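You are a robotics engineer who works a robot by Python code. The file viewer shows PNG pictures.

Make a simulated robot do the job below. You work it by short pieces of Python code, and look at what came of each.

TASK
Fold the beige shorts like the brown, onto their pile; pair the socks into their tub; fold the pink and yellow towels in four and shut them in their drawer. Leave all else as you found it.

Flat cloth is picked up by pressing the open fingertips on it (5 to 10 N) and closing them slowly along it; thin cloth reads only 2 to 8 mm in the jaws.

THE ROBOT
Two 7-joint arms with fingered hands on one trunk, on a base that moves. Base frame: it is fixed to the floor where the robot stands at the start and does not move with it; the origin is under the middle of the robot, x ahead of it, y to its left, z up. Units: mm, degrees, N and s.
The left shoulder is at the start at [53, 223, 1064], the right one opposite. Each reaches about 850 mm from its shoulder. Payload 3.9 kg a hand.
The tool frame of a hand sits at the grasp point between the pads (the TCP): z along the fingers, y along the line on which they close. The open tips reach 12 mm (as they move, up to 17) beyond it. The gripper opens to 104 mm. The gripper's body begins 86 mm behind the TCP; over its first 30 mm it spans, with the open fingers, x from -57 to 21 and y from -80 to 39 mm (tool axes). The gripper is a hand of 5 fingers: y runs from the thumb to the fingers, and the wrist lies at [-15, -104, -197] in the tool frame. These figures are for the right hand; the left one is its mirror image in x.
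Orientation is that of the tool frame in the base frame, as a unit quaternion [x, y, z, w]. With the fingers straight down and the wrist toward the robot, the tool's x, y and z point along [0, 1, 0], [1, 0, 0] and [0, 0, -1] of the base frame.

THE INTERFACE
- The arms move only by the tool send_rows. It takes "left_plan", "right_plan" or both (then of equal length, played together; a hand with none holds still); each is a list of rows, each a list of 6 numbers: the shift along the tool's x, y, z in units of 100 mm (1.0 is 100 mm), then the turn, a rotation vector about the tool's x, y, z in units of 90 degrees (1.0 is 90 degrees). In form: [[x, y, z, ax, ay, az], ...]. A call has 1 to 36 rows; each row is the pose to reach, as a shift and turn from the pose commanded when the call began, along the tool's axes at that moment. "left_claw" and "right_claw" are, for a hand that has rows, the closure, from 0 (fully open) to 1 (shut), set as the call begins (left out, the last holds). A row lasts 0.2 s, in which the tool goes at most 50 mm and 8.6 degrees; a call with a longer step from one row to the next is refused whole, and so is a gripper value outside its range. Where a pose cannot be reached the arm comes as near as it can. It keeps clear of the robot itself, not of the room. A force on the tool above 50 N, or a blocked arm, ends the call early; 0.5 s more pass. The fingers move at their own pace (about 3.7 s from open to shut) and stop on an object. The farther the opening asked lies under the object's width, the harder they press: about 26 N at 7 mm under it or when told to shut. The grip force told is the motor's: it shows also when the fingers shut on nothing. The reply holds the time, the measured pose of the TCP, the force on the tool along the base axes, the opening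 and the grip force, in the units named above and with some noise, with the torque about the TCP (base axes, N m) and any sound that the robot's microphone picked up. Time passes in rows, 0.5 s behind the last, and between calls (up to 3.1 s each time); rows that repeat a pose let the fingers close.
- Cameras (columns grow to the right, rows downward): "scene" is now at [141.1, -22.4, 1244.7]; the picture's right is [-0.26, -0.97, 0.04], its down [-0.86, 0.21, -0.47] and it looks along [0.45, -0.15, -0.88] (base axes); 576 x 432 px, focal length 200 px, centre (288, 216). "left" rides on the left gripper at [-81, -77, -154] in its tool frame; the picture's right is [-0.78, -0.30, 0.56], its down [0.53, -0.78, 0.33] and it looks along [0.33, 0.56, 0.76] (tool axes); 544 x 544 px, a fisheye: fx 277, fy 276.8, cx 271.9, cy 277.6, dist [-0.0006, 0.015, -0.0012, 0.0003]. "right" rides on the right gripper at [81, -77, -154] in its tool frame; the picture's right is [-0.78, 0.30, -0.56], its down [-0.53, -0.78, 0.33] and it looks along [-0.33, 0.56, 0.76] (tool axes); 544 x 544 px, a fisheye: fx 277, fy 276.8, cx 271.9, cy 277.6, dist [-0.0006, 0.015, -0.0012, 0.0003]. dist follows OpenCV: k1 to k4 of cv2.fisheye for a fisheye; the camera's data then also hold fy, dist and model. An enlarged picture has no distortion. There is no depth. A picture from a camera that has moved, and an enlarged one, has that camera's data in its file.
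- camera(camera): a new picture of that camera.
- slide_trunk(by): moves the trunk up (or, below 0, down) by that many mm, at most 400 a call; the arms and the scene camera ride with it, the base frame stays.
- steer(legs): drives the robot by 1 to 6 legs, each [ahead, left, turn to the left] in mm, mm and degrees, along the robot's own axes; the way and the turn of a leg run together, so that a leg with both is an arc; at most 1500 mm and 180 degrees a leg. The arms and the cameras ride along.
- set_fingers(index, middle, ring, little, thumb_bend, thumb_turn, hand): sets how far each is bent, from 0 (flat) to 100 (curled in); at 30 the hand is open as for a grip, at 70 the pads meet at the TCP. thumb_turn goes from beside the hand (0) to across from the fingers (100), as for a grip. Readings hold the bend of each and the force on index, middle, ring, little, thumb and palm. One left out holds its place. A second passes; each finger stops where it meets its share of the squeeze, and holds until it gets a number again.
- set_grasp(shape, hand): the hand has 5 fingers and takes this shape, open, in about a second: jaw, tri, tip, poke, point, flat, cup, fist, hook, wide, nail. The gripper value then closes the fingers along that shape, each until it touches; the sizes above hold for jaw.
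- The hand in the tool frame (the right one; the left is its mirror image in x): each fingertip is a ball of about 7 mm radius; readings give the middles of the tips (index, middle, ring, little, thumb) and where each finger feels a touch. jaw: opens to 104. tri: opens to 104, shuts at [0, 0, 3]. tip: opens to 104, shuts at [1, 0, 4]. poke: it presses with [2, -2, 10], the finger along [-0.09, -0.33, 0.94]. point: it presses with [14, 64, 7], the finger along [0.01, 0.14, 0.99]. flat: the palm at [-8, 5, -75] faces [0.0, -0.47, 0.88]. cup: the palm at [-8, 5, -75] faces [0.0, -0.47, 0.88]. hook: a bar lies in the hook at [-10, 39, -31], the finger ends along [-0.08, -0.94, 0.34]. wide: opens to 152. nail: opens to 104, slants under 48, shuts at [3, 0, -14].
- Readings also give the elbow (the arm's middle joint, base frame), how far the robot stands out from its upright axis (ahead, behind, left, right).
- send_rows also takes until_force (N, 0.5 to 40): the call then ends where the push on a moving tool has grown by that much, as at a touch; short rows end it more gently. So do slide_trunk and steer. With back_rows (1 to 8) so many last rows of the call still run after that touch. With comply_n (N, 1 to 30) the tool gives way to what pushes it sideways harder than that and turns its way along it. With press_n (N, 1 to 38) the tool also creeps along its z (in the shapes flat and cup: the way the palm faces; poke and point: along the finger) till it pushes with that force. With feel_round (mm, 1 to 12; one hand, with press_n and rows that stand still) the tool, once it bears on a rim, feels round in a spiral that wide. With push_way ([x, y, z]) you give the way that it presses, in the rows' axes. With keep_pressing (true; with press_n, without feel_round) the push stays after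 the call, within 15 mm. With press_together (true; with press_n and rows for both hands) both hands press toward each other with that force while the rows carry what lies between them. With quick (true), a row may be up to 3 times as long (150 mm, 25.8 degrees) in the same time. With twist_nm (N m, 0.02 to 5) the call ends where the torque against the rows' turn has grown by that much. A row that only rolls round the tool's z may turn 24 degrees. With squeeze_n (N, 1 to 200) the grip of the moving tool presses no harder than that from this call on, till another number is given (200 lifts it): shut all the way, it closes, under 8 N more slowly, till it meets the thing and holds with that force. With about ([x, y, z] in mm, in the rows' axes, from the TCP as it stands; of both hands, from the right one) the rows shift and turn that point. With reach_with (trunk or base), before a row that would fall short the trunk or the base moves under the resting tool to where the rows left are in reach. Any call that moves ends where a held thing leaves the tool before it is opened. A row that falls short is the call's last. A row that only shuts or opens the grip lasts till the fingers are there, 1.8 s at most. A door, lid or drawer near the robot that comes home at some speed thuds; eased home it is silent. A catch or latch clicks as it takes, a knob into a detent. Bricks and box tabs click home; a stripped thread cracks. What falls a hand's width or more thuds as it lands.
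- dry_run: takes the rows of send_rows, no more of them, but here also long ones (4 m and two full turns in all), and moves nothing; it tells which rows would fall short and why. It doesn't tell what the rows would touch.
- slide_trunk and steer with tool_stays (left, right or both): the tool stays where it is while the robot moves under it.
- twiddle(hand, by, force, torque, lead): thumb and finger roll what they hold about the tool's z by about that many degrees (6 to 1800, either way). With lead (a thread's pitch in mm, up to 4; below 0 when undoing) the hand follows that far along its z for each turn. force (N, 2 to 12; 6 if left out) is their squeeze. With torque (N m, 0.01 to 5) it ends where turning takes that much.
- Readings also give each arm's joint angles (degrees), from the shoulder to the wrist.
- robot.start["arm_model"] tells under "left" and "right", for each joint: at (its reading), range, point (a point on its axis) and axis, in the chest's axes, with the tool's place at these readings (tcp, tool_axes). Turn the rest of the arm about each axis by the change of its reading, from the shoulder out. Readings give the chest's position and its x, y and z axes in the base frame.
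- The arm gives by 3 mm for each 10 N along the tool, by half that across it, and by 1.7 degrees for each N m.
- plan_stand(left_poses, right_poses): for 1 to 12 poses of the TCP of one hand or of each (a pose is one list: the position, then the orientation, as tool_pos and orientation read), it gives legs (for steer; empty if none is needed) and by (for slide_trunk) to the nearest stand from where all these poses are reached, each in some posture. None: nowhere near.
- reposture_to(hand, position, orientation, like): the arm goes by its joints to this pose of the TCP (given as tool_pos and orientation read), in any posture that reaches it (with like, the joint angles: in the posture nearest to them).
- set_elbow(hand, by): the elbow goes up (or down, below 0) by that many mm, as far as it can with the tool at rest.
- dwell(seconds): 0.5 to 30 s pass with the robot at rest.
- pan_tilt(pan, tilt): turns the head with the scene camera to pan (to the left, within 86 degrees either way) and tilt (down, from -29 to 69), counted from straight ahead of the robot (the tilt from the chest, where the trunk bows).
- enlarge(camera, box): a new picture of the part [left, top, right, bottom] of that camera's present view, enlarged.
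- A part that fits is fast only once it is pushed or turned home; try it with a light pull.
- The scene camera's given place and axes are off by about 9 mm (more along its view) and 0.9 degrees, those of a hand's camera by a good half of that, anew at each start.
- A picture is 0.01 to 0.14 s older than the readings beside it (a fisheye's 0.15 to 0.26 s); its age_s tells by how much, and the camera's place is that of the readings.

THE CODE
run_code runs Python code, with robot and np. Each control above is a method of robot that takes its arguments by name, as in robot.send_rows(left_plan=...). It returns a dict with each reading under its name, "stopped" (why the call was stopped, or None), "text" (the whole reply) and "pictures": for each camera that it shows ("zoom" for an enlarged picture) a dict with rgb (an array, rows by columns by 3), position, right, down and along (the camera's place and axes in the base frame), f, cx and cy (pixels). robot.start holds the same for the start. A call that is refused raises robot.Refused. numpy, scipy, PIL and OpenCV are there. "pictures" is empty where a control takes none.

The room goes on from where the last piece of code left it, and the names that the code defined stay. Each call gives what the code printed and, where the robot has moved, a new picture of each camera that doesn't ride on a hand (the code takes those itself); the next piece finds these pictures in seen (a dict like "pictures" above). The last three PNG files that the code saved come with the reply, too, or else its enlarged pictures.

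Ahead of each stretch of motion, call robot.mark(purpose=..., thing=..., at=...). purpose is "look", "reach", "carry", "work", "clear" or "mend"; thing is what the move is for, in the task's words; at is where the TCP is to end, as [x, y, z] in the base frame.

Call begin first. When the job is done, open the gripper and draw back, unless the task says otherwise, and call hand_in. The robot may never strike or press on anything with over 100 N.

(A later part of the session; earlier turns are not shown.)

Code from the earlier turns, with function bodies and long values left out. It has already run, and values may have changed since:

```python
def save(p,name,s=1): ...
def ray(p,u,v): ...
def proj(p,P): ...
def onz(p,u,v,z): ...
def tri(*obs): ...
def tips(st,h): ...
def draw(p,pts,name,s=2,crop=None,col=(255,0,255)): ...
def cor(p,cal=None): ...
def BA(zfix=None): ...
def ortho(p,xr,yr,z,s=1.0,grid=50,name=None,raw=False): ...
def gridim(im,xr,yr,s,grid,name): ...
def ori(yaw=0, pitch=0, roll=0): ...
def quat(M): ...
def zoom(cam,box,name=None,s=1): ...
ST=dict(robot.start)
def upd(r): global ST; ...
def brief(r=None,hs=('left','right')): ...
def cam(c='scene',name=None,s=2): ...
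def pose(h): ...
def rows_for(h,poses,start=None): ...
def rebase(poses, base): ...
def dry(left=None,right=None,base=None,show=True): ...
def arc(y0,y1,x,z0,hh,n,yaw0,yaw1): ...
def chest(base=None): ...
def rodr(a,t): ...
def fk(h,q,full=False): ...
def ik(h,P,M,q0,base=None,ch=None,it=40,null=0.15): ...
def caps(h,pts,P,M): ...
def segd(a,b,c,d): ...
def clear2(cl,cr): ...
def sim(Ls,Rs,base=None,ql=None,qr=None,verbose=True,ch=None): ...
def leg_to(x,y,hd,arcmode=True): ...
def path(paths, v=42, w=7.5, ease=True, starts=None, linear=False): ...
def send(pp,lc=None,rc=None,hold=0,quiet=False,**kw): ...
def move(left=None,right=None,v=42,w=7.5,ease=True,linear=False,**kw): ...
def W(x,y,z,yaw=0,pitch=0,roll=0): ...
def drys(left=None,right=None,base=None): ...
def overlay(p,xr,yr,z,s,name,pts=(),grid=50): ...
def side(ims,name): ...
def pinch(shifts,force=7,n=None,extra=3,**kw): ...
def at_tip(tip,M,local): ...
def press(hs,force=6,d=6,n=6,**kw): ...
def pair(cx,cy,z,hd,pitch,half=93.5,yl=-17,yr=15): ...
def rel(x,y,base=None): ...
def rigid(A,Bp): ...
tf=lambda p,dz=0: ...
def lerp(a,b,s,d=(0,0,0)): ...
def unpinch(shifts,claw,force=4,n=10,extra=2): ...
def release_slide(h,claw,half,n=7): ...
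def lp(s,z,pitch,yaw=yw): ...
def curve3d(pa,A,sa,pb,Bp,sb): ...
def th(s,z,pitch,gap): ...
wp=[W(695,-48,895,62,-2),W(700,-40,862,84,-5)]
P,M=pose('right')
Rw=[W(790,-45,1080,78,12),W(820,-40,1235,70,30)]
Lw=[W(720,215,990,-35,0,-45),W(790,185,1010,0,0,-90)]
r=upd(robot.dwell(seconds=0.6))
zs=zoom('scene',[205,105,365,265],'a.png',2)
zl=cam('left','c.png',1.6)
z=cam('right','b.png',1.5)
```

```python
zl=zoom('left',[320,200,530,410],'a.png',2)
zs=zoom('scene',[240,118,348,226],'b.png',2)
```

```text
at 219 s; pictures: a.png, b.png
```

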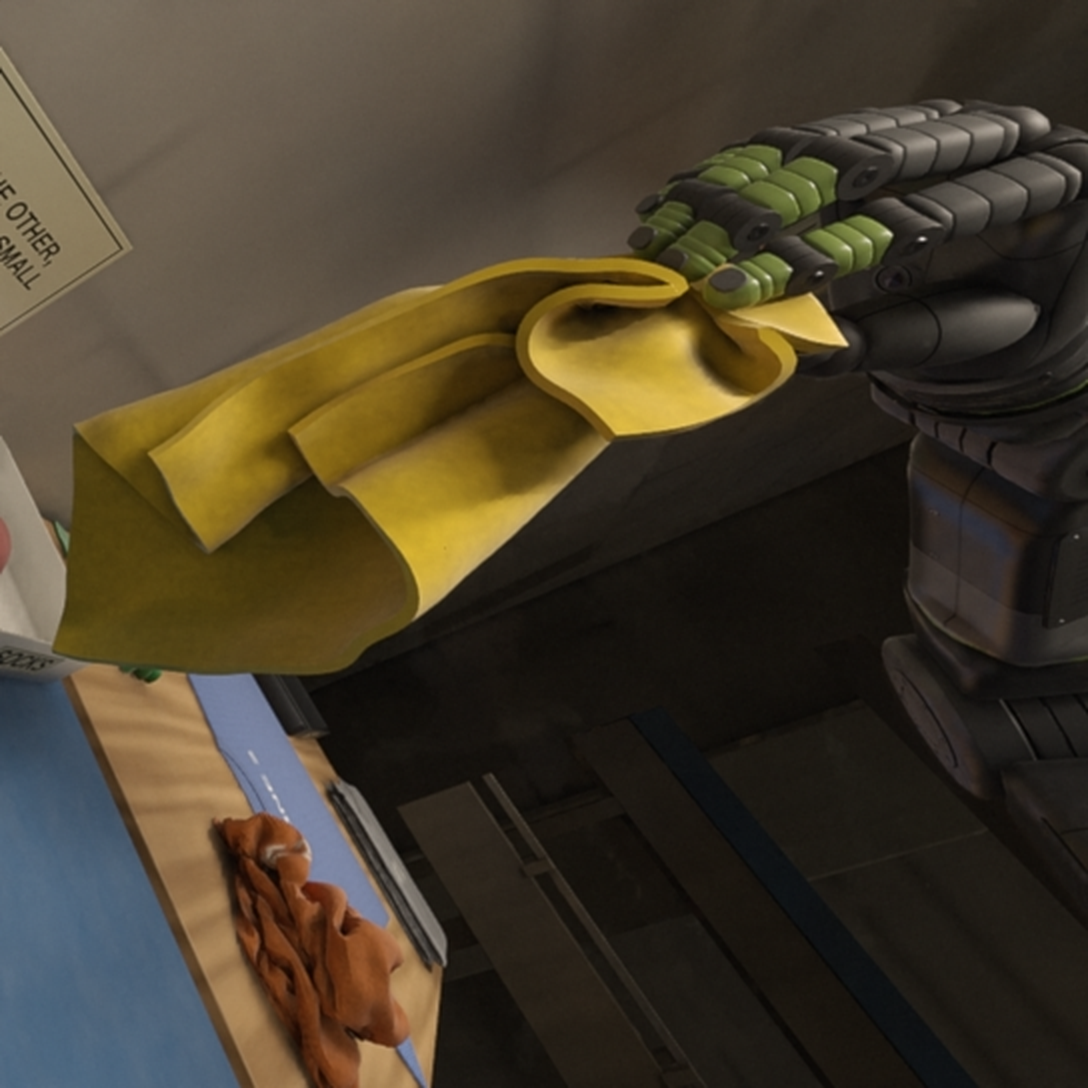

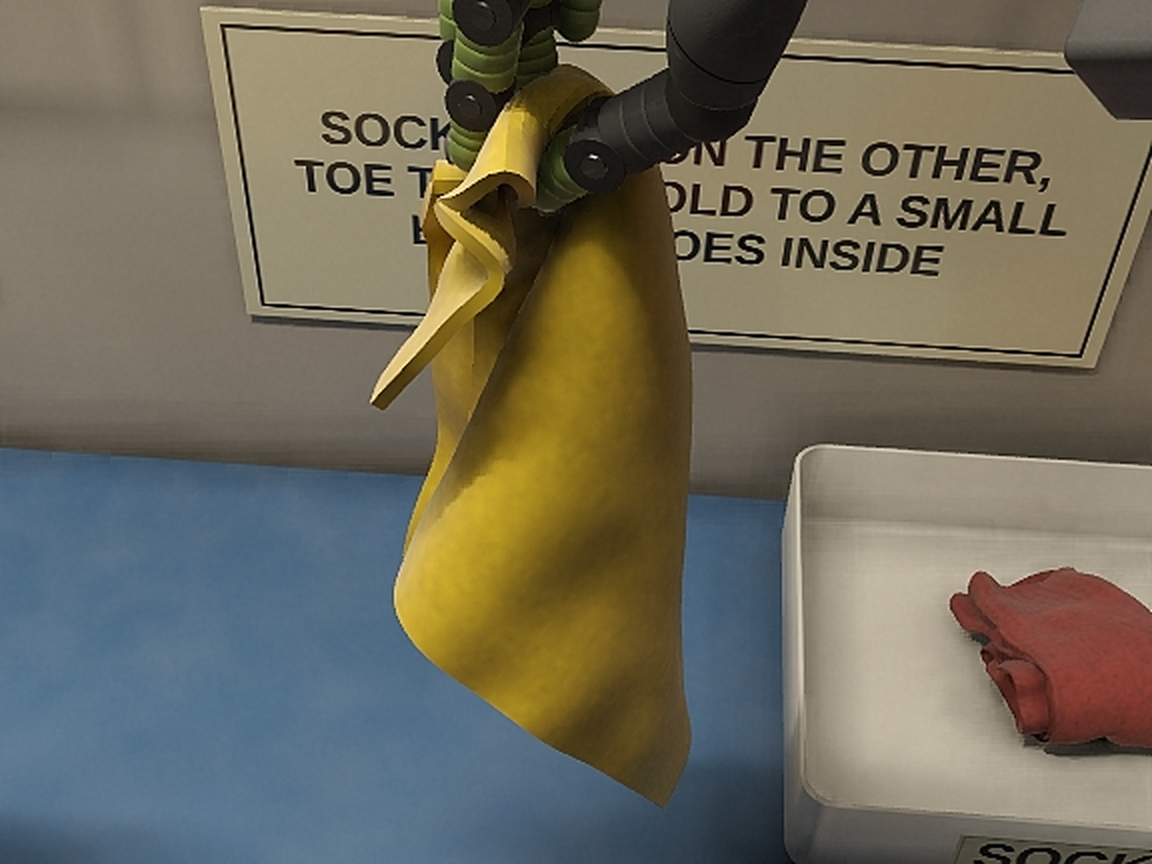

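```python
a,b=cor(zl),cor(zs)
print('C',tri((a,54/2,652/2),(b,665/2,806/2)))
print('A',tri((a,612/2,438/2),(b,376/2,405/2)))
print('edge near'); _=curve3d(zs,[(620,785),(560,753),(500,715),(440,668),(400,615)],2,zl,[(54,652),(120,665),(200,672),(300,674),(350,665),(415,618)],2)
print('edge far'); _=curve3d(zs,[(680,778),(690,740)],2,zl,[(54,652),(66,590),(70,500),(76,427)],2)
for n,(u,v) in(('fold',(76,427)),('B',(150,453)),('B2',(208,552)),('D',(290,431))):
    o,d=ray(a,u/2,v/2); print(n,[(o+d*(y-o[1])/d[1]).round() for y in(0,-30,-60)])
```

```text
C (array([ 823.9, -105. ,  941.7]), [0.9, 0.9])
A (array([ 784. ,   -7.9, 1169.4]), [0.6, 0.6])
edge near
(620, 785) (array([790.7, -85.6, 995.1]), [0.0, 0.0])
(560, 753) (array([ 766.9,  -64.2, 1041.3]), [0.0, 0.0])
(500, 715) (array([ 759. ,  -44.9, 1068.5]), [0.0, 0.0])
(440, 668) (array([ 760.6,  -25.9, 1087.3]), [0.0, 0.0])
(400, 615) (array([ 764.7,  -13.5, 1096.5]), [6.3, 6.3])
edge far
(680, 778) (array([ 833.8, -110.3,  946.7]), [0.1, 0.1])
(690, 740) (array([ 847.1, -113.2,  955.5]), [0.0, 0.0])
fold [array([ 877.,    0., 1026.]), array([ 892.,  -30., 1021.]), array([ 907.,  -60., 1016.])]
B [array([ 851.,    0., 1047.]), array([ 863.,  -30., 1044.]), array([ 875.,  -60., 1041.])]
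B2 [array([ 806.,    0., 1047.]), array([ 814.,  -30., 1044.]), array([ 822.,  -60., 1040.])]
D [array([ 831.,    0., 1094.]), array([ 842.,  -30., 1095.]), array([ 853.,  -60., 1096.])]
at 219 s; pictures: none, as the robot has not moved
```

```python
for yw in(35,50,62):
    M=ori(yw,0,-92); G=np.array([830,-105,964.])
    wp=[(G-M[:,2]*110+[0,0,-5],M),(G,M)]
    print(yw); print(sim(wp,[pose('right')]*2)); drys(wp,None)
```

```text
35
0 l e0 q[-15, 8, -21, 108, 95, -1, -2] el[279, 173, 945] r e0 q[84, 44, -66, 111, 89, -43, 4] el[666, -487, 1247]  clr 248
1 l e0 q[9, 12, -49, 96, 107, 25, -2] el[406, 199, 946] r e0 q[76, 40, -55, 111, 85, -51, 4] el[671, -473, 1213]  clr 198
(np.float64(0.0), np.float64(31.2), np.float64(198.0))
every row is in reach
50
0 l e5 q[-30, -22, -10, 109, 118, -12, -52] el[230, 2, 992] r e0 q[84, 44, -66, 111, 89, -43, 4] el[666, -487, 1247]  clr 251
1 l e88 q[-15, -22, -11, 94, 129, -8, -72] el[302, 9, 968] r e0 q[76, 40, -55, 111, 85, -51, 4] el[671, -473, 1213]  clr 205
(np.float64(87.5), np.float64(1.0), np.float64(205.0))
every row is in reach
62
0 l e82 q[-36, -22, -13, 105, 159, -18, -103] el[200, -2, 1009] r e0 q[84, 44, -66, 111, 89, -43, 4] el[666, -487, 1247]  clr 254
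1 l e176 q[-18, -22, -7, 92, 160, -15, -113] el[286, 9, 971] r e0 q[76, 40, -55, 111, 85, -51, 4] el[671, -473, 1213]  clr 211
(np.float64(175.7), np.float64(1.0), np.float64(211.0))
left hand would fall short: row 1 (row 1: the arm would meet the robot's body; short by 21.0 mm and 5.0 degrees; another posture of the arm reaches the last pose; with reach_with the robot looks for a place from which the rows are in reach)
at 219 s; pictures: scene
```

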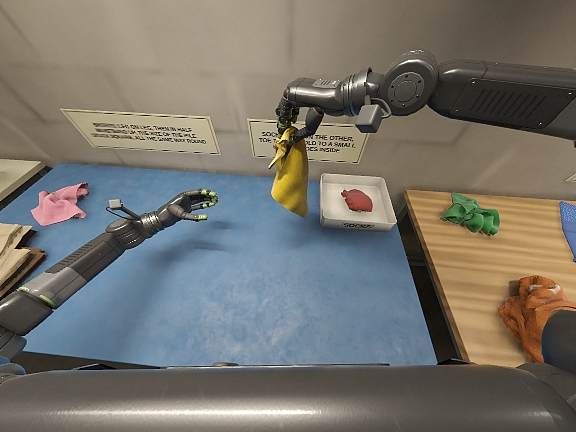

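```python
Rw=[W(850,60,1270,25,30)]
M=ori(15,0,-92); G=np.array([812,9,999.])
Lw=[(G-M[:,2]*115+[0,0,-8],M)]
drys(Lw+[(G,M)],Rw*2); print(sim(Lw,Rw))
robot.mark(purpose="reach", thing="yellow towel, lowest corner", at=G.round().tolist())
r=move(left=Lw,right=Rw,v=12,w=4,lc=0.4)
r=upd(robot.dwell(seconds=0.8))
zl=zoom('left',[240,200,500,460],'a.png',1.8)
zs=zoom('scene',[200,110,320,230],'b.png',1.8)
```

```text
every row is in reach
0 l e0 q[-5, 21, 1, 100, 108, -41, 7] el[328, 259, 958] r e0 q[103, 15, -81, 106, 41, -79, 76] el[714, -331, 1340]  clr 259
(np.float64(0.0), np.float64(36.1), np.float64(259.0))
t 221.8 stopped None base [361.1, -82.0, 6.0] chest [333.2, -84.5, 1263.2]
  left [782.2, 120.3, 987.2] F [-0.6, 1.0, -0.3] gap 61.4 grip 0.1 ff [0.0, 0.0, 0.0, 0.1, 0.0, 0.0] q [-2, 40, -18, 101, 141, -24, -13]
  right [849.1, 60.4, 1270.3] F [-0.3, -0.1, -0.4] gap 0.0 grip 26.2 ff [0.0, 0.0, 0.0, 0.0, 0.1, 0.1] q [122, 14, -101, 106, 50, -65, 91]
   ["left joints allow a turn about the tool's z of: [150.0, -190.0]", "right joints allow a turn about the tool's z of: [120.0, -40.0]"]
at 223 s; pictures: scene, a.png, b.png
```

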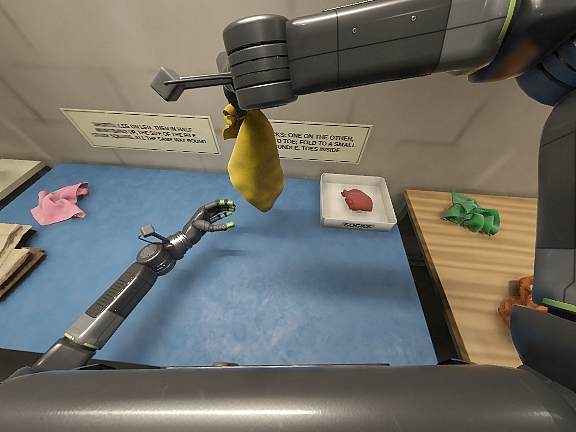

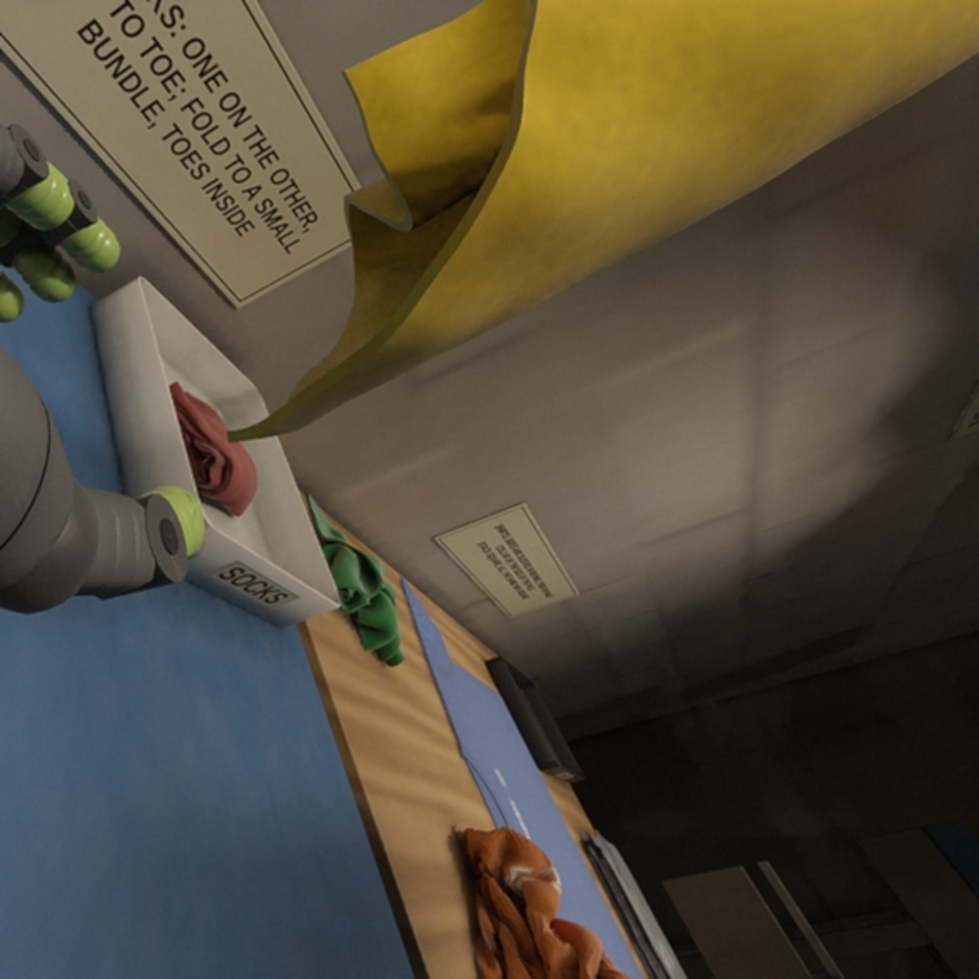

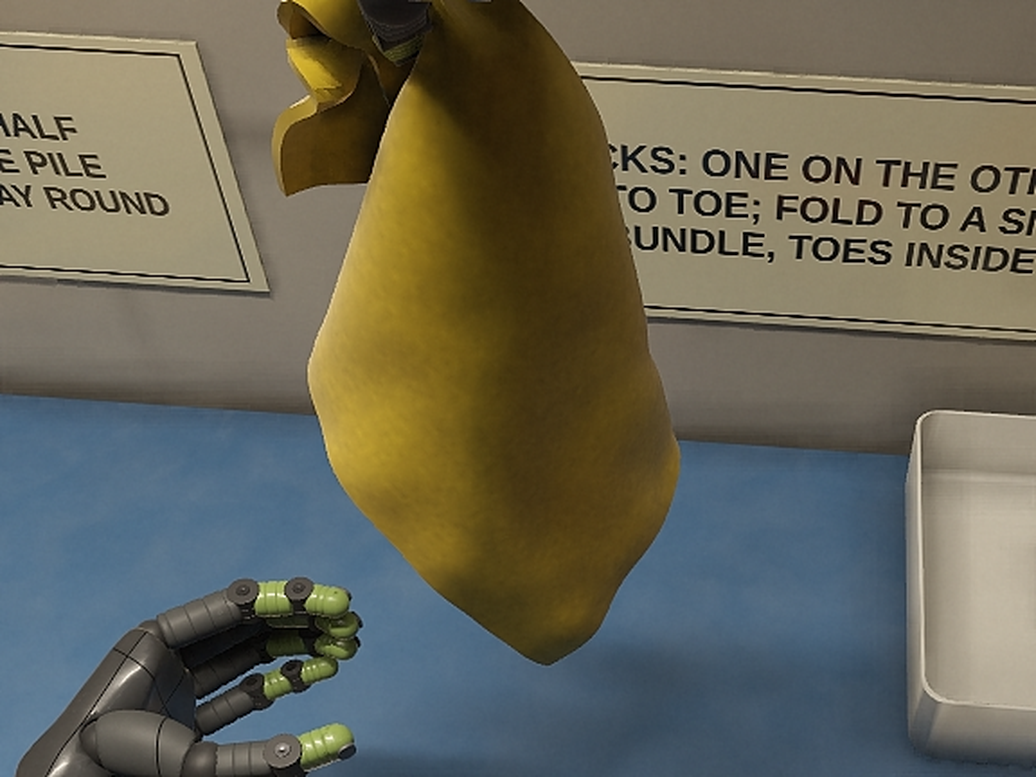

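```python
a,b=cor(zl),cor(zs)
C,e=tri((a,229/1.8,436/1.8),(b,547/1.8,664/1.8)); print('C',C,e)
o=curve3d(zs,[(500,637),(450,598),(400,550)],1.8,zl,[(229,436),(270,425),(310,390),(380,340),(440,265),(490,180),(515,130),(525,60)],1.8)
```

```text
C [807.4  23.8 979.5] [2.0, 2.0]
(500, 637) (array([ 797.2,   41. , 1006.7]), [0.0, 0.0])
(450, 598) (array([ 792.5,   58.7, 1036.7]), [0.1, 0.1])
(400, 550) (array([ 792.7,   75.8, 1065.1]), [0.0, 0.0])
at 223 s; pictures: none, as the robot has not moved
```

```python
M=ori(15,0,-92); G=np.array([805,20,1002.])
robot.mark(purpose="reach", thing="yellow towel, lowest corner", at=G.round().tolist())
r=move(left=[(G,M)],v=20,quiet=True)
r=send({'left':[(G,M)]*4},lc=1.0)
print(r['left_fingertips'])
zl=zoom('left',[200,200,460,460],'a.png',1.5); zs=zoom('scene',[200,110,320,230],'b.png',1.6)
```

```text
t 226.3 stopped None base [361.1, -82.1, 6.0] chest [333.5, -85.1, 1263.2]
  left [804.4, 20.3, 1001.9] F [-0.7, 0.9, -0.3] gap 34.7 grip 0.0 ff [0.0, 0.0, 0.1, 0.0, 0.1, 0.1] q [9, 36, -35, 105, 132, -8, -7]
   ['left_mean force: [-0.76, 1.0, -0.44]', 'right_mean force: [-0.31, -0.21, -0.43]', "left joints allow a turn about the tool's z of: [170.0, -190.0]"]
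[[-6.5, 22.5, 4.5], [11.0, 23.0, 3.2], [27.2, 22.9, 0.5], [42.6, 21.7, -12.9], [0.2, -26.0, 3.1]]
at 227 s; pictures: scene, a.png, b.png
```

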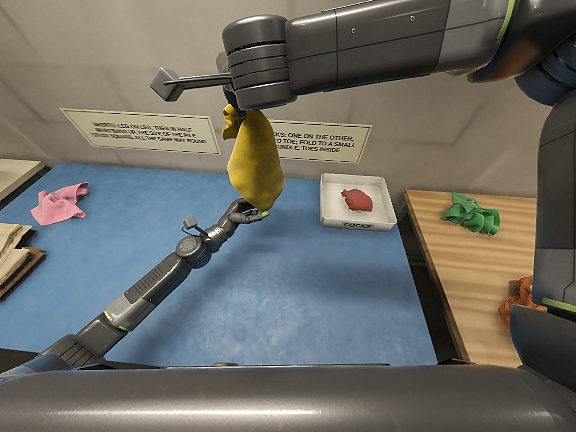

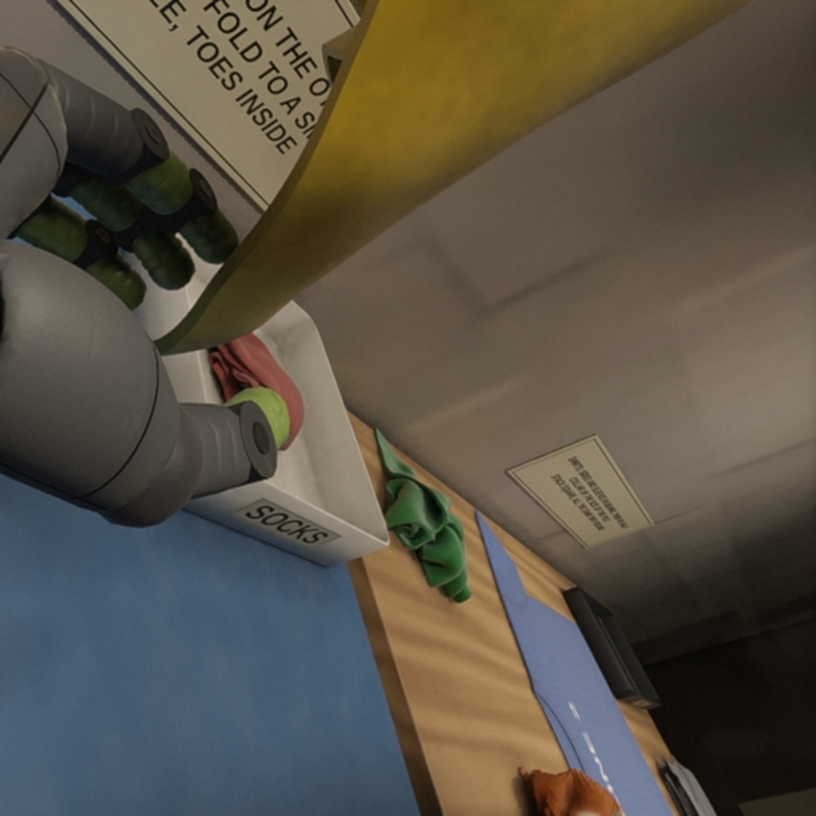

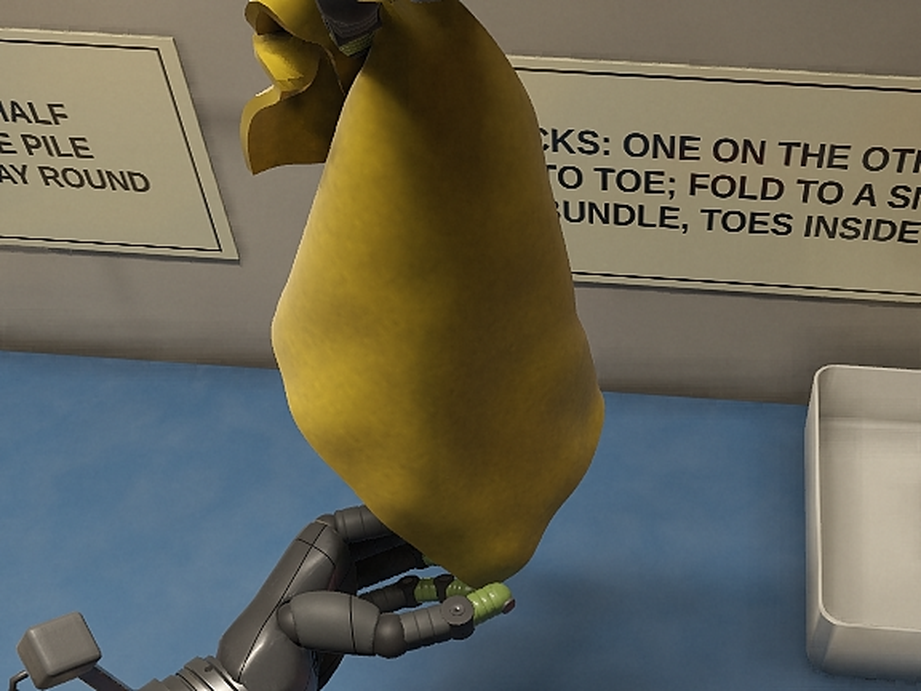

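```python
Lw=[W(805,70,1060,5,5,-55),W(812,85,1170,-10,18,-15),W(820,65,1265,-20,30,15)]
Rw=[W(845,-70,1245,35,30,10),W(835,-160,1180,35,25,30),W(830,-135,1100,25,15,45)]
drys(Lw,Rw); print(sim(Lw,Rw))
r=upd(robot.dwell(seconds=0.5)); brief(r); print(r['left_fingertips'])
zl=zoom('left',[200,200,400,400],'a.png',1.5)
```

```text
every row is in reach
0 l e0 q[110, 55, -138, 118, 140, 14, 14] el[511, 422, 1316] r e0 q[91, 47, -72, 120, 55, -53, 57] el[656, -501, 1275]  clr 197
1 l e242 q[159, 27, -146, 131, 163, 17, -11] el[454, 294, 1534] r e0 q[64, 63, -54, 115, 95, -38, 19] el[577, -569, 1203]  clr 208
2 l e290 q[169, 0, -146, 136, 163, 25, -5] el[428, 141, 1582] r e0 q[46, 56, -47, 113, 88, -37, 29] el[572, -549, 1140]  clr 209
(np.float64(290.0), np.float64(1.0), np.float64(197.0))
t 230.3 stopped None base [361.1, -82.1, 6.0] chest [333.5, -85.1, 1263.2]
  left [804.4, 20.2, 1001.9] F [-0.6, 1.1, -0.6] gap 0.0 grip 25.8 ff [0.0, 0.1, 0.1, 0.0, 0.0, 0.0] q [9, 36, -35, 105, 132, -8, -7]
  right [849.6, 60.4, 1269.8] F [-0.3, -0.3, -0.5] gap 0.0 grip 26.5 ff [0.0, 0.1, 0.1, 0.0, 0.0, 0.0] q [122, 14, -101, 106, 50, -65, 91]
   ['left_mean force: [-0.71, 1.07, -0.52]', 'right_mean force: [-0.35, -0.25, -0.39]']
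[[-6.1, 5.0, 4.6], [9.9, 4.1, 4.3], [27.3, 0.2, -0.7], [42.7, 1.7, -12.0], [-0.4, -4.3, 3.0]]
at 230 s; pictures: scene, a.png
```

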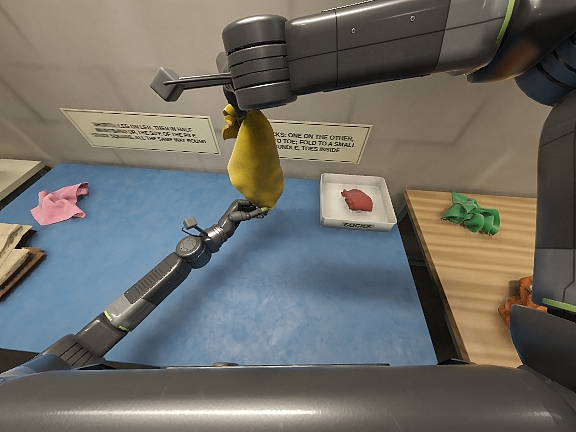

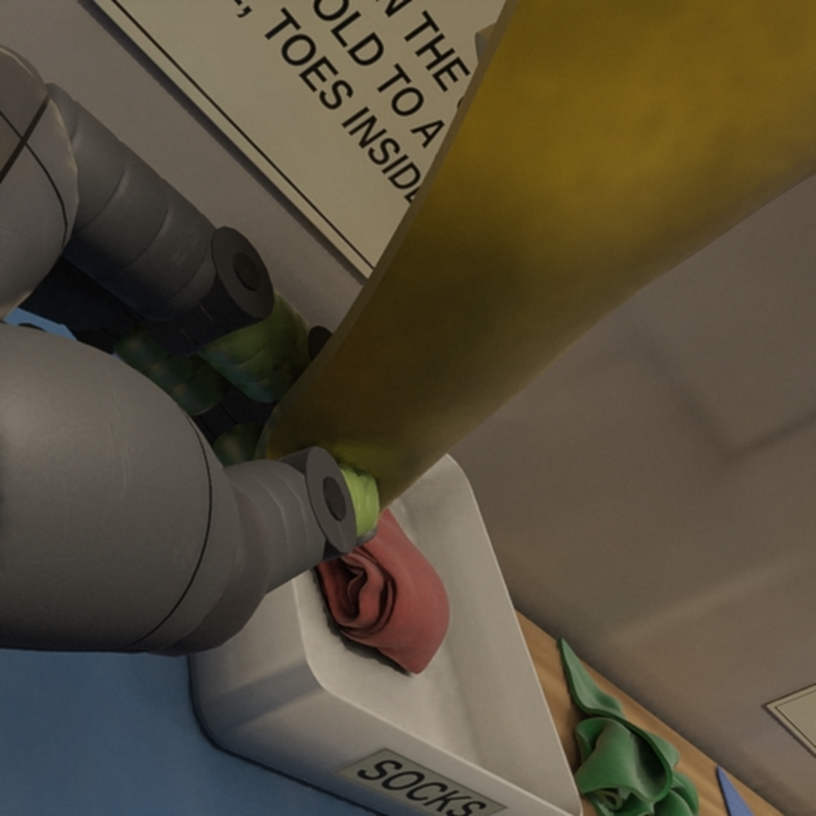

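```python
Lw=[W(812,85,1055,-15,5,-68),W(815,90,1170,-20,18,-22),W(820,65,1265,-20,30,15)]
pp=path({'left':Lw,'right':Rw},v=28,w=6.5)
print(len(pp['left'])); print(sim(pp['left'][::3],pp['right'][::3])); drys(pp['left'][:36],pp['right'][:36])
print(max(np.linalg.norm(a[0]-b[0]) for a,b in zip(pp['left'],pp['right'])))
```

```text
21
0 l e0 q[3, 25, -19, 104, 99, -25, 17] el[370, 277, 965] r e0 q[102, 17, -79, 108, 41, -78, 75] el[714, -347, 1331]  clr 216
1 l e0 q[13, 28, -11, 98, 98, -51, 15] el[417, 299, 983] r e0 q[90, 33, -69, 118, 45, -69, 63] el[695, -436, 1274]  clr 212
2 l e0 q[26, 34, -15, 95, 99, -64, 13] el[468, 334, 1025] r e0 q[81, 46, -60, 120, 57, -57, 50] el[656, -499, 1235]  clr 212
3 l e0 q[36, 44, -24, 106, 89, -59, 21] el[480, 378, 1077] r e0 q[71, 55, -53, 120, 72, -48, 38] el[614, -541, 1211]  clr 211
4 l e0 q[53, 51, -37, 115, 78, -58, 30] el[500, 408, 1145] r e0 q[59, 60, -45, 116, 87, -44, 23] el[583, -559, 1185]  clr 215
5 l e0 q[71, 53, -51, 123, 63, -64, 43] el[522, 414, 1206] r e0 q[49, 58, -39, 115, 90, -45, 22] el[574, -554, 1153]  clr 212
6 l e0 q[88, 47, -64, 128, 48, -77, 53] el[559, 393, 1264] r e0 q[41, 54, -36, 113, 87, -44, 26] el[568, -542, 1122]  clr 213
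(np.float64(0.0), np.float64(16.1), np.float64(211.0))
every row is in reach
267.90576936461366
at 230 s; pictures: scene
```

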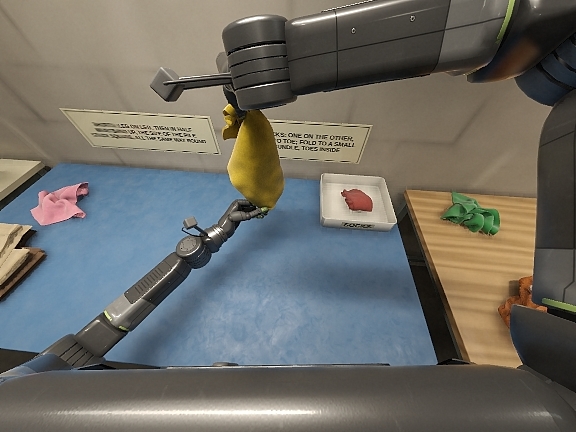

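```python
robot.mark(purpose="work", thing="yellow towel: hang it by one corner", at=[820,65,1265])
r=send(pp)
if r['stopped'] is None and r['left_grip_force']>20:
    P,M=pose('right')
    p2=[(P,M)]*5+path({'right':[W(815,-175,1080,15,8,62),W(790,-175,1030,0,0,85)]},v=22)['right']
    r=send({'right':p2},rc=0.38)
    r=upd(robot.dwell(seconds=1.0))
zs=zoom('scene',[180,105,330,255],'a.png',1.8); zr=cam('right','b.png',1.6); zl=cam('left','c.png',1.4)
```

```text
t 235.1 stopped None base [361.1, -82.1, 6.0] chest [334.1, -87.0, 1263.0]
  left [819.5, 62.6, 1264.6] F [-0.7, -1.3, -1.6] gap 0.0 grip 26.1 ff [0.1, 0.0, 0.1, 0.0, 0.0, 0.0] q [90, 42, -64, 129, 42, -86, 53]
  right [830.7, -136.2, 1099.9] F [-0.1, 1.5, 2.2] gap 0.0 grip 25.1 ff [0.1, 0.0, 0.0, 0.1, 0.1, 0.0] q [97, 62, -111, 113, 122, -10, 11]
   ["left joints allow a turn about the tool's z of: [230.0, -110.0]", "right joints allow a turn about the tool's z of: [0.0, 0.0]"]
t 239.0 stopped None base [361.1, -82.1, 6.0] chest [333.4, -87.1, 1264.3]
  right [789.3, -175.9, 1030.4] F [0.1, 0.9, 1.2] gap 64.9 grip 0.0 ff [0.0, 0.0, 0.0, 0.1, 0.0, 0.0] q [5, 57, -32, 114, 155, -10, -19]
   ["right joints allow a turn about the tool's z of: [20.0, -180.0]"]
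at 241 s; pictures: scene, a.png, b.png, c.png
```

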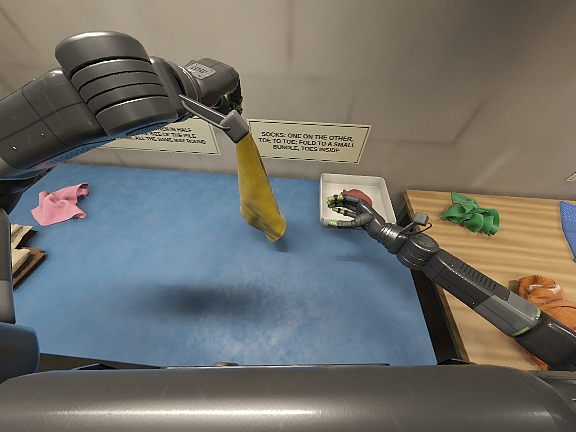

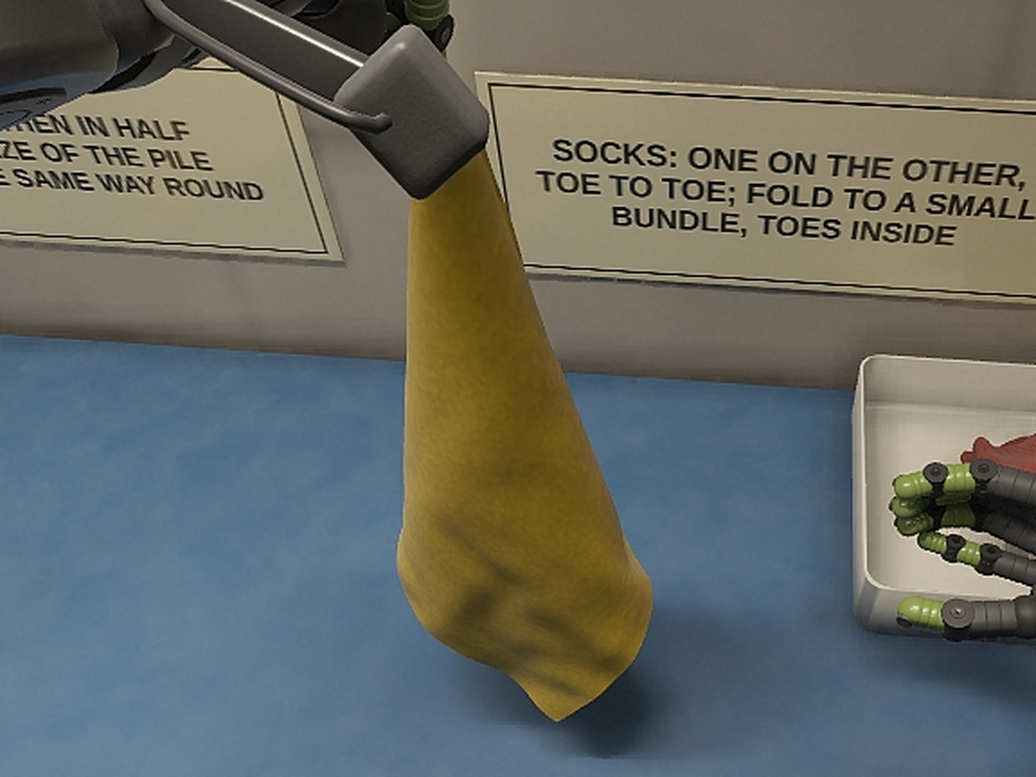

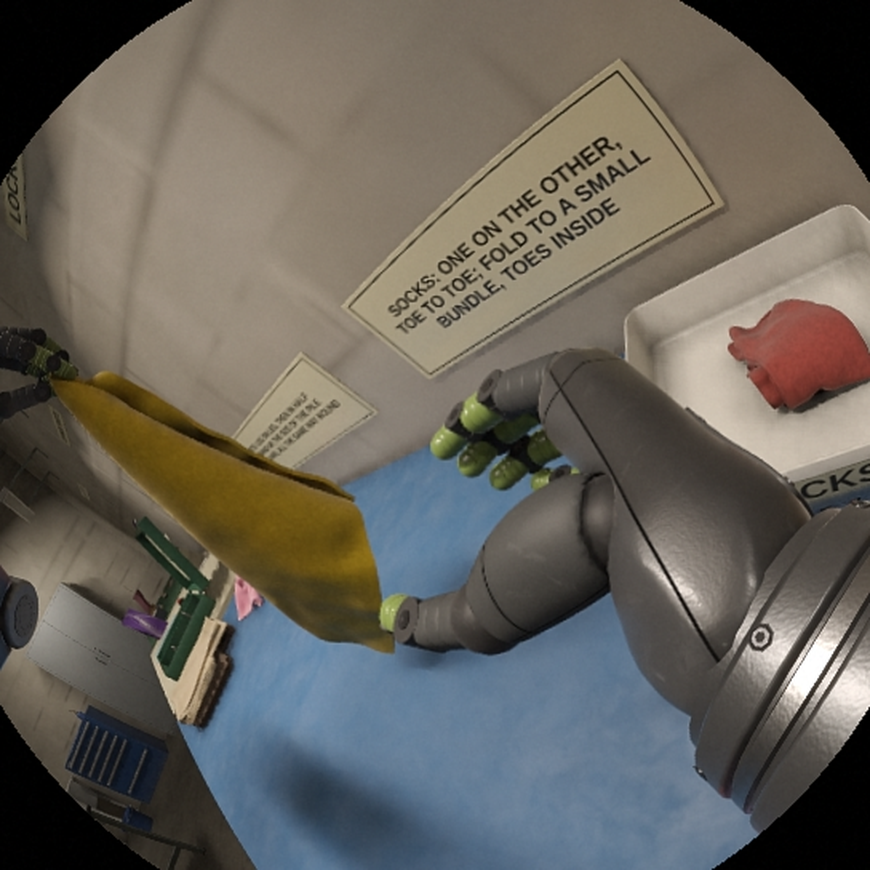

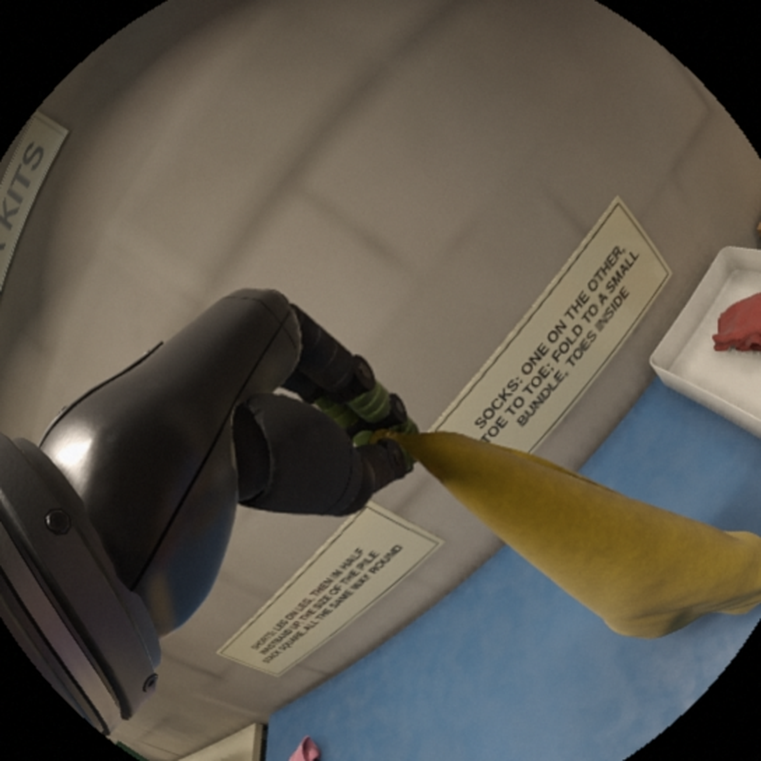

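```python
zr=zoom('right',[30,200,270,440],'a.png',2)
zl=zoom('left',[280,240,544,504],'b.png',1.6)
zs=zoom('scene',[205,125,325,245],'c.png',1.8)
```

```text
at 245 s; pictures: a.png, b.png, c.png
```

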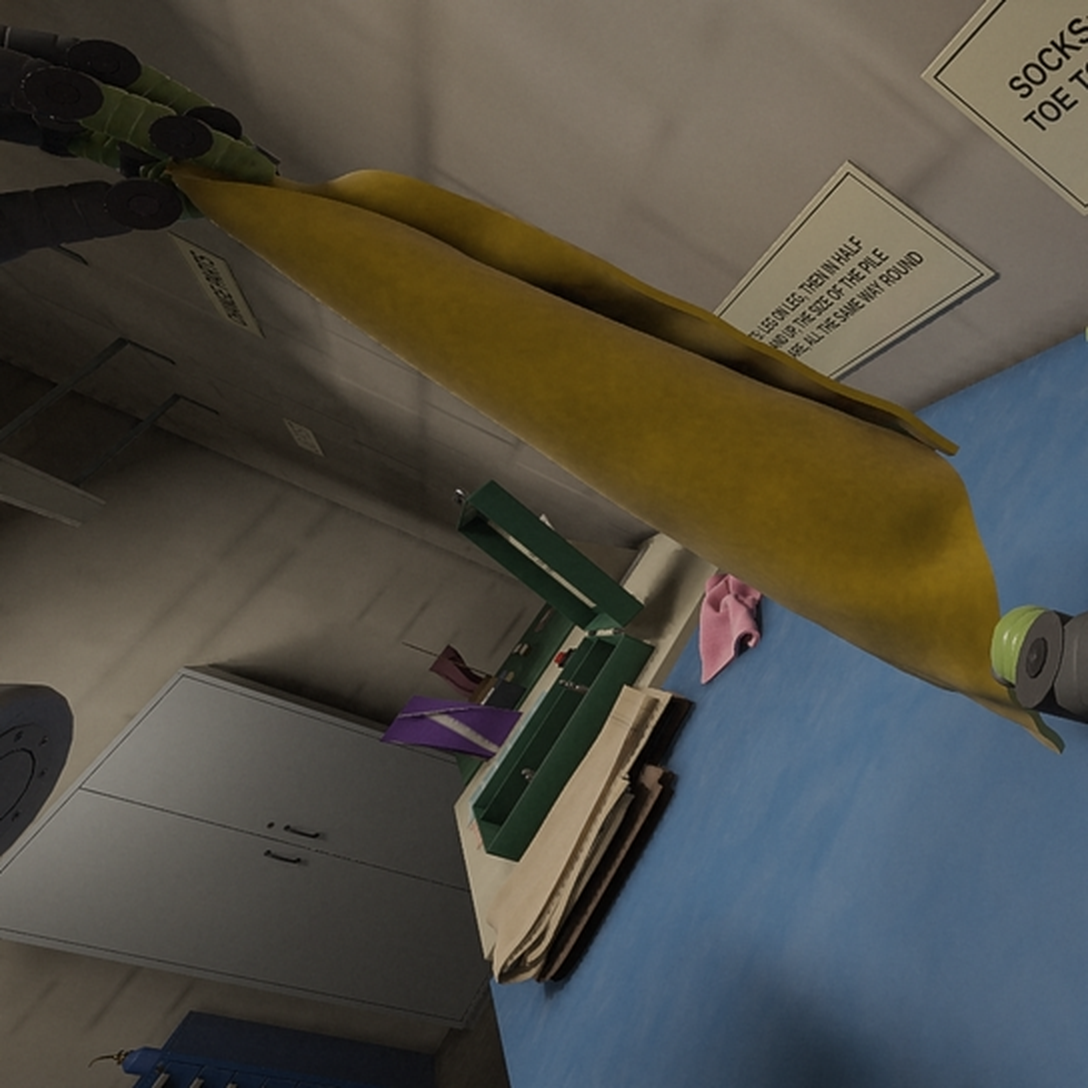

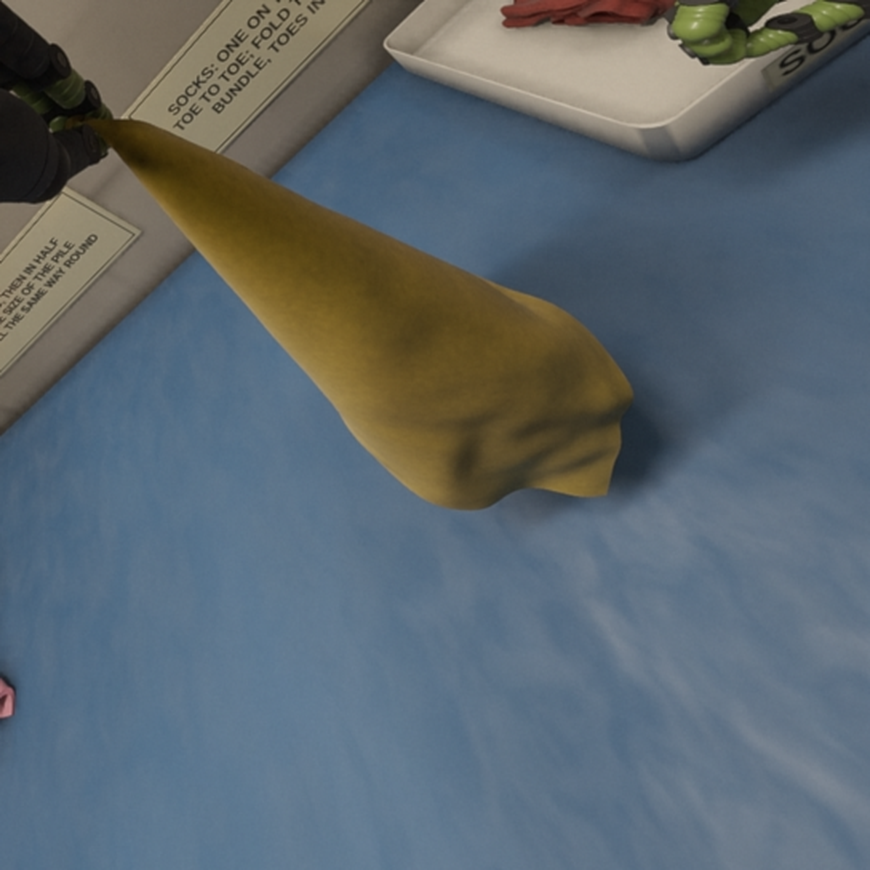

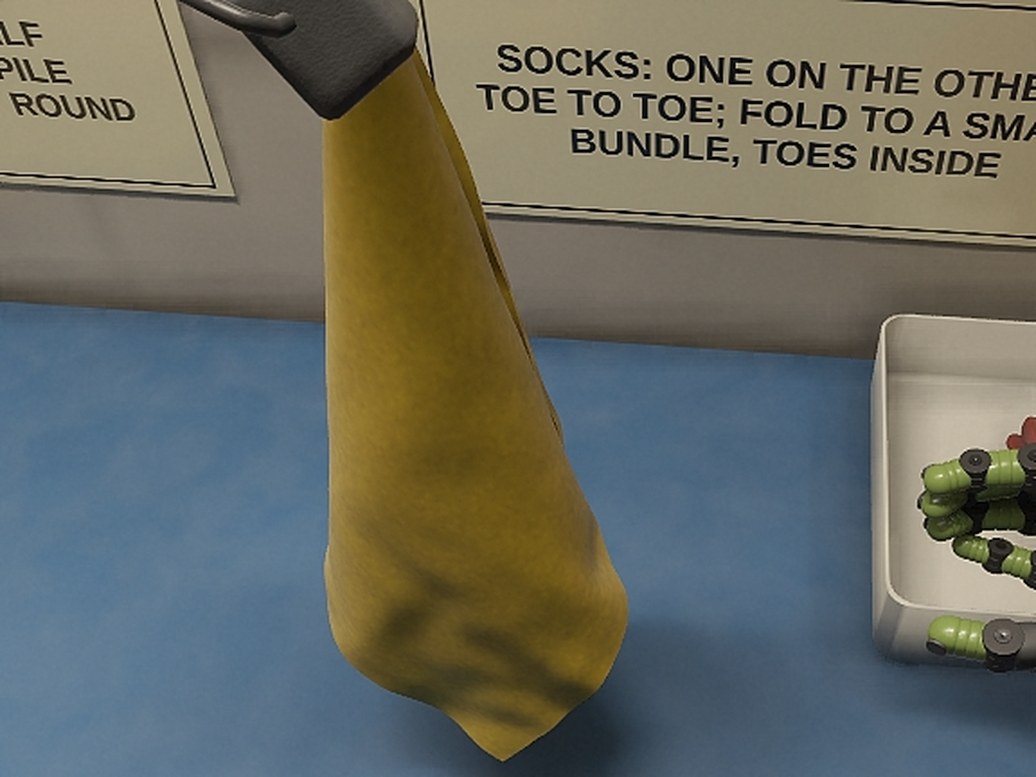

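```python
zr0=zr; Pl=pose('left')[0]
o,d=ray(cor(zr),957/2,453/2)
for t in range(340,470,15):
    X=o+d*t; print(t,X.round(),round(np.linalg.norm(X-Pl)),(proj(cor(zl),X)*1.6).round(),(proj(cor(zs),X)*1.8).round())
print('bottom',tri((cor(zr),1060/2,752/2),(cor(zs),503/1.8,761/1.8),(cor(zl),607/1.6,494/1.6)))
```

```text
340 [ 839.  -26. 1003.] 277 [477. 225.] [621. 489.]
355 [845. -14. 998.] 279 [455. 235.] [596. 486.]
370 [850.  -1. 993.] 281 [436. 244.] [572. 483.]
385 [856.  12. 987.] 285 [417. 253.] [548. 480.]
400 [862.  25. 982.] 289 [400. 261.] [525. 477.]
415 [867.  38. 977.] 293 [384. 269.] [503. 474.]
430 [873.  51. 971.] 299 [369. 276.] [481. 471.]
445 [878.  64. 966.] 305 [355. 282.] [460. 468.]
460 [884.  76. 961.] 311 [342. 289.] [439. 465.]
bottom (array([765.3,  42.4, 857.9]), [4.4, 10.8, 10.6])
at 245 s; pictures: none, as the robot has not moved
```

```python
M=ori(15,0,88)
wp=[(np.array([888,-80,1003.]),M)]
drys(None,wp+[(np.array([870,35,1003.]),M)]); print(sim([pose('left')]*2,wp+[(np.array([870,35,1003.]),M)]))
robot.mark(purpose="reach", thing="yellow towel, side corner", at=[870,35,1003])
r=move(right=wp,rc=0.55,v=25)
zr=zoom('right',[130,230,330,430],'a.png',2)
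```

```text
every row is in reach
0 l e0 q[95, 44, -69, 129, 43, -83, 56] el[573, 377, 1291] r e0 q[24, 18, -18, 77, 107, -50, 7] el[548, -385, 986]  clr 277
1 l e0 q[96, 44, -71, 129, 43, -82, 56] el[572, 378, 1295] r e0 q[25, 8, -25, 77, 96, -40, 12] el[552, -323, 977]  clr 218
(np.float64(0.0), np.float64(15.1), np.float64(218.0))
t 249.8 stopped None base [361.1, -82.0, 6.0] chest [334.2, -86.4, 1262.8]
  right [887.8, -79.0, 1003.2] F [0.4, 0.1, 1.2] gap 47.0 grip 0.1 ff [0.0, 0.0, 0.0, 0.1, 0.0, 0.0] q [33, 33, -44, 78, 138, -35, -6]
   ["right joints allow a turn about the tool's z of: [130.0, -60.0]"]
at 250 s; pictures: scene, a.png
```

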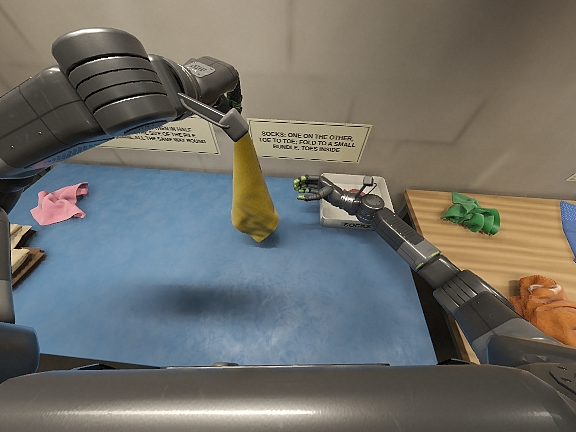

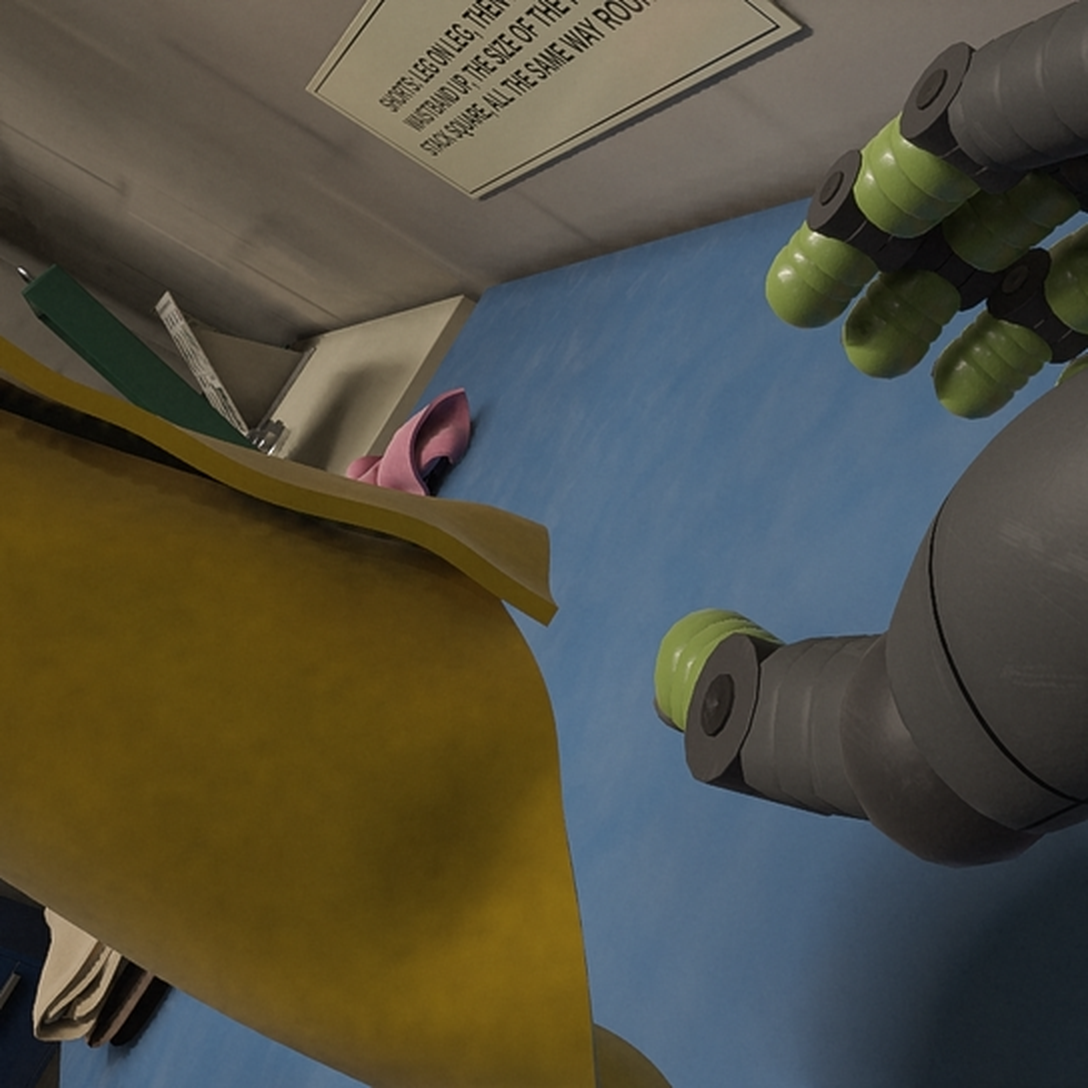

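```python
ps=cam('scene','s.png',2)
pr=cam('right','r.png',2)
pl=cam('left','l.png',2)
```

```text
at 252 s; pictures: s.png, r.png, l.png
```

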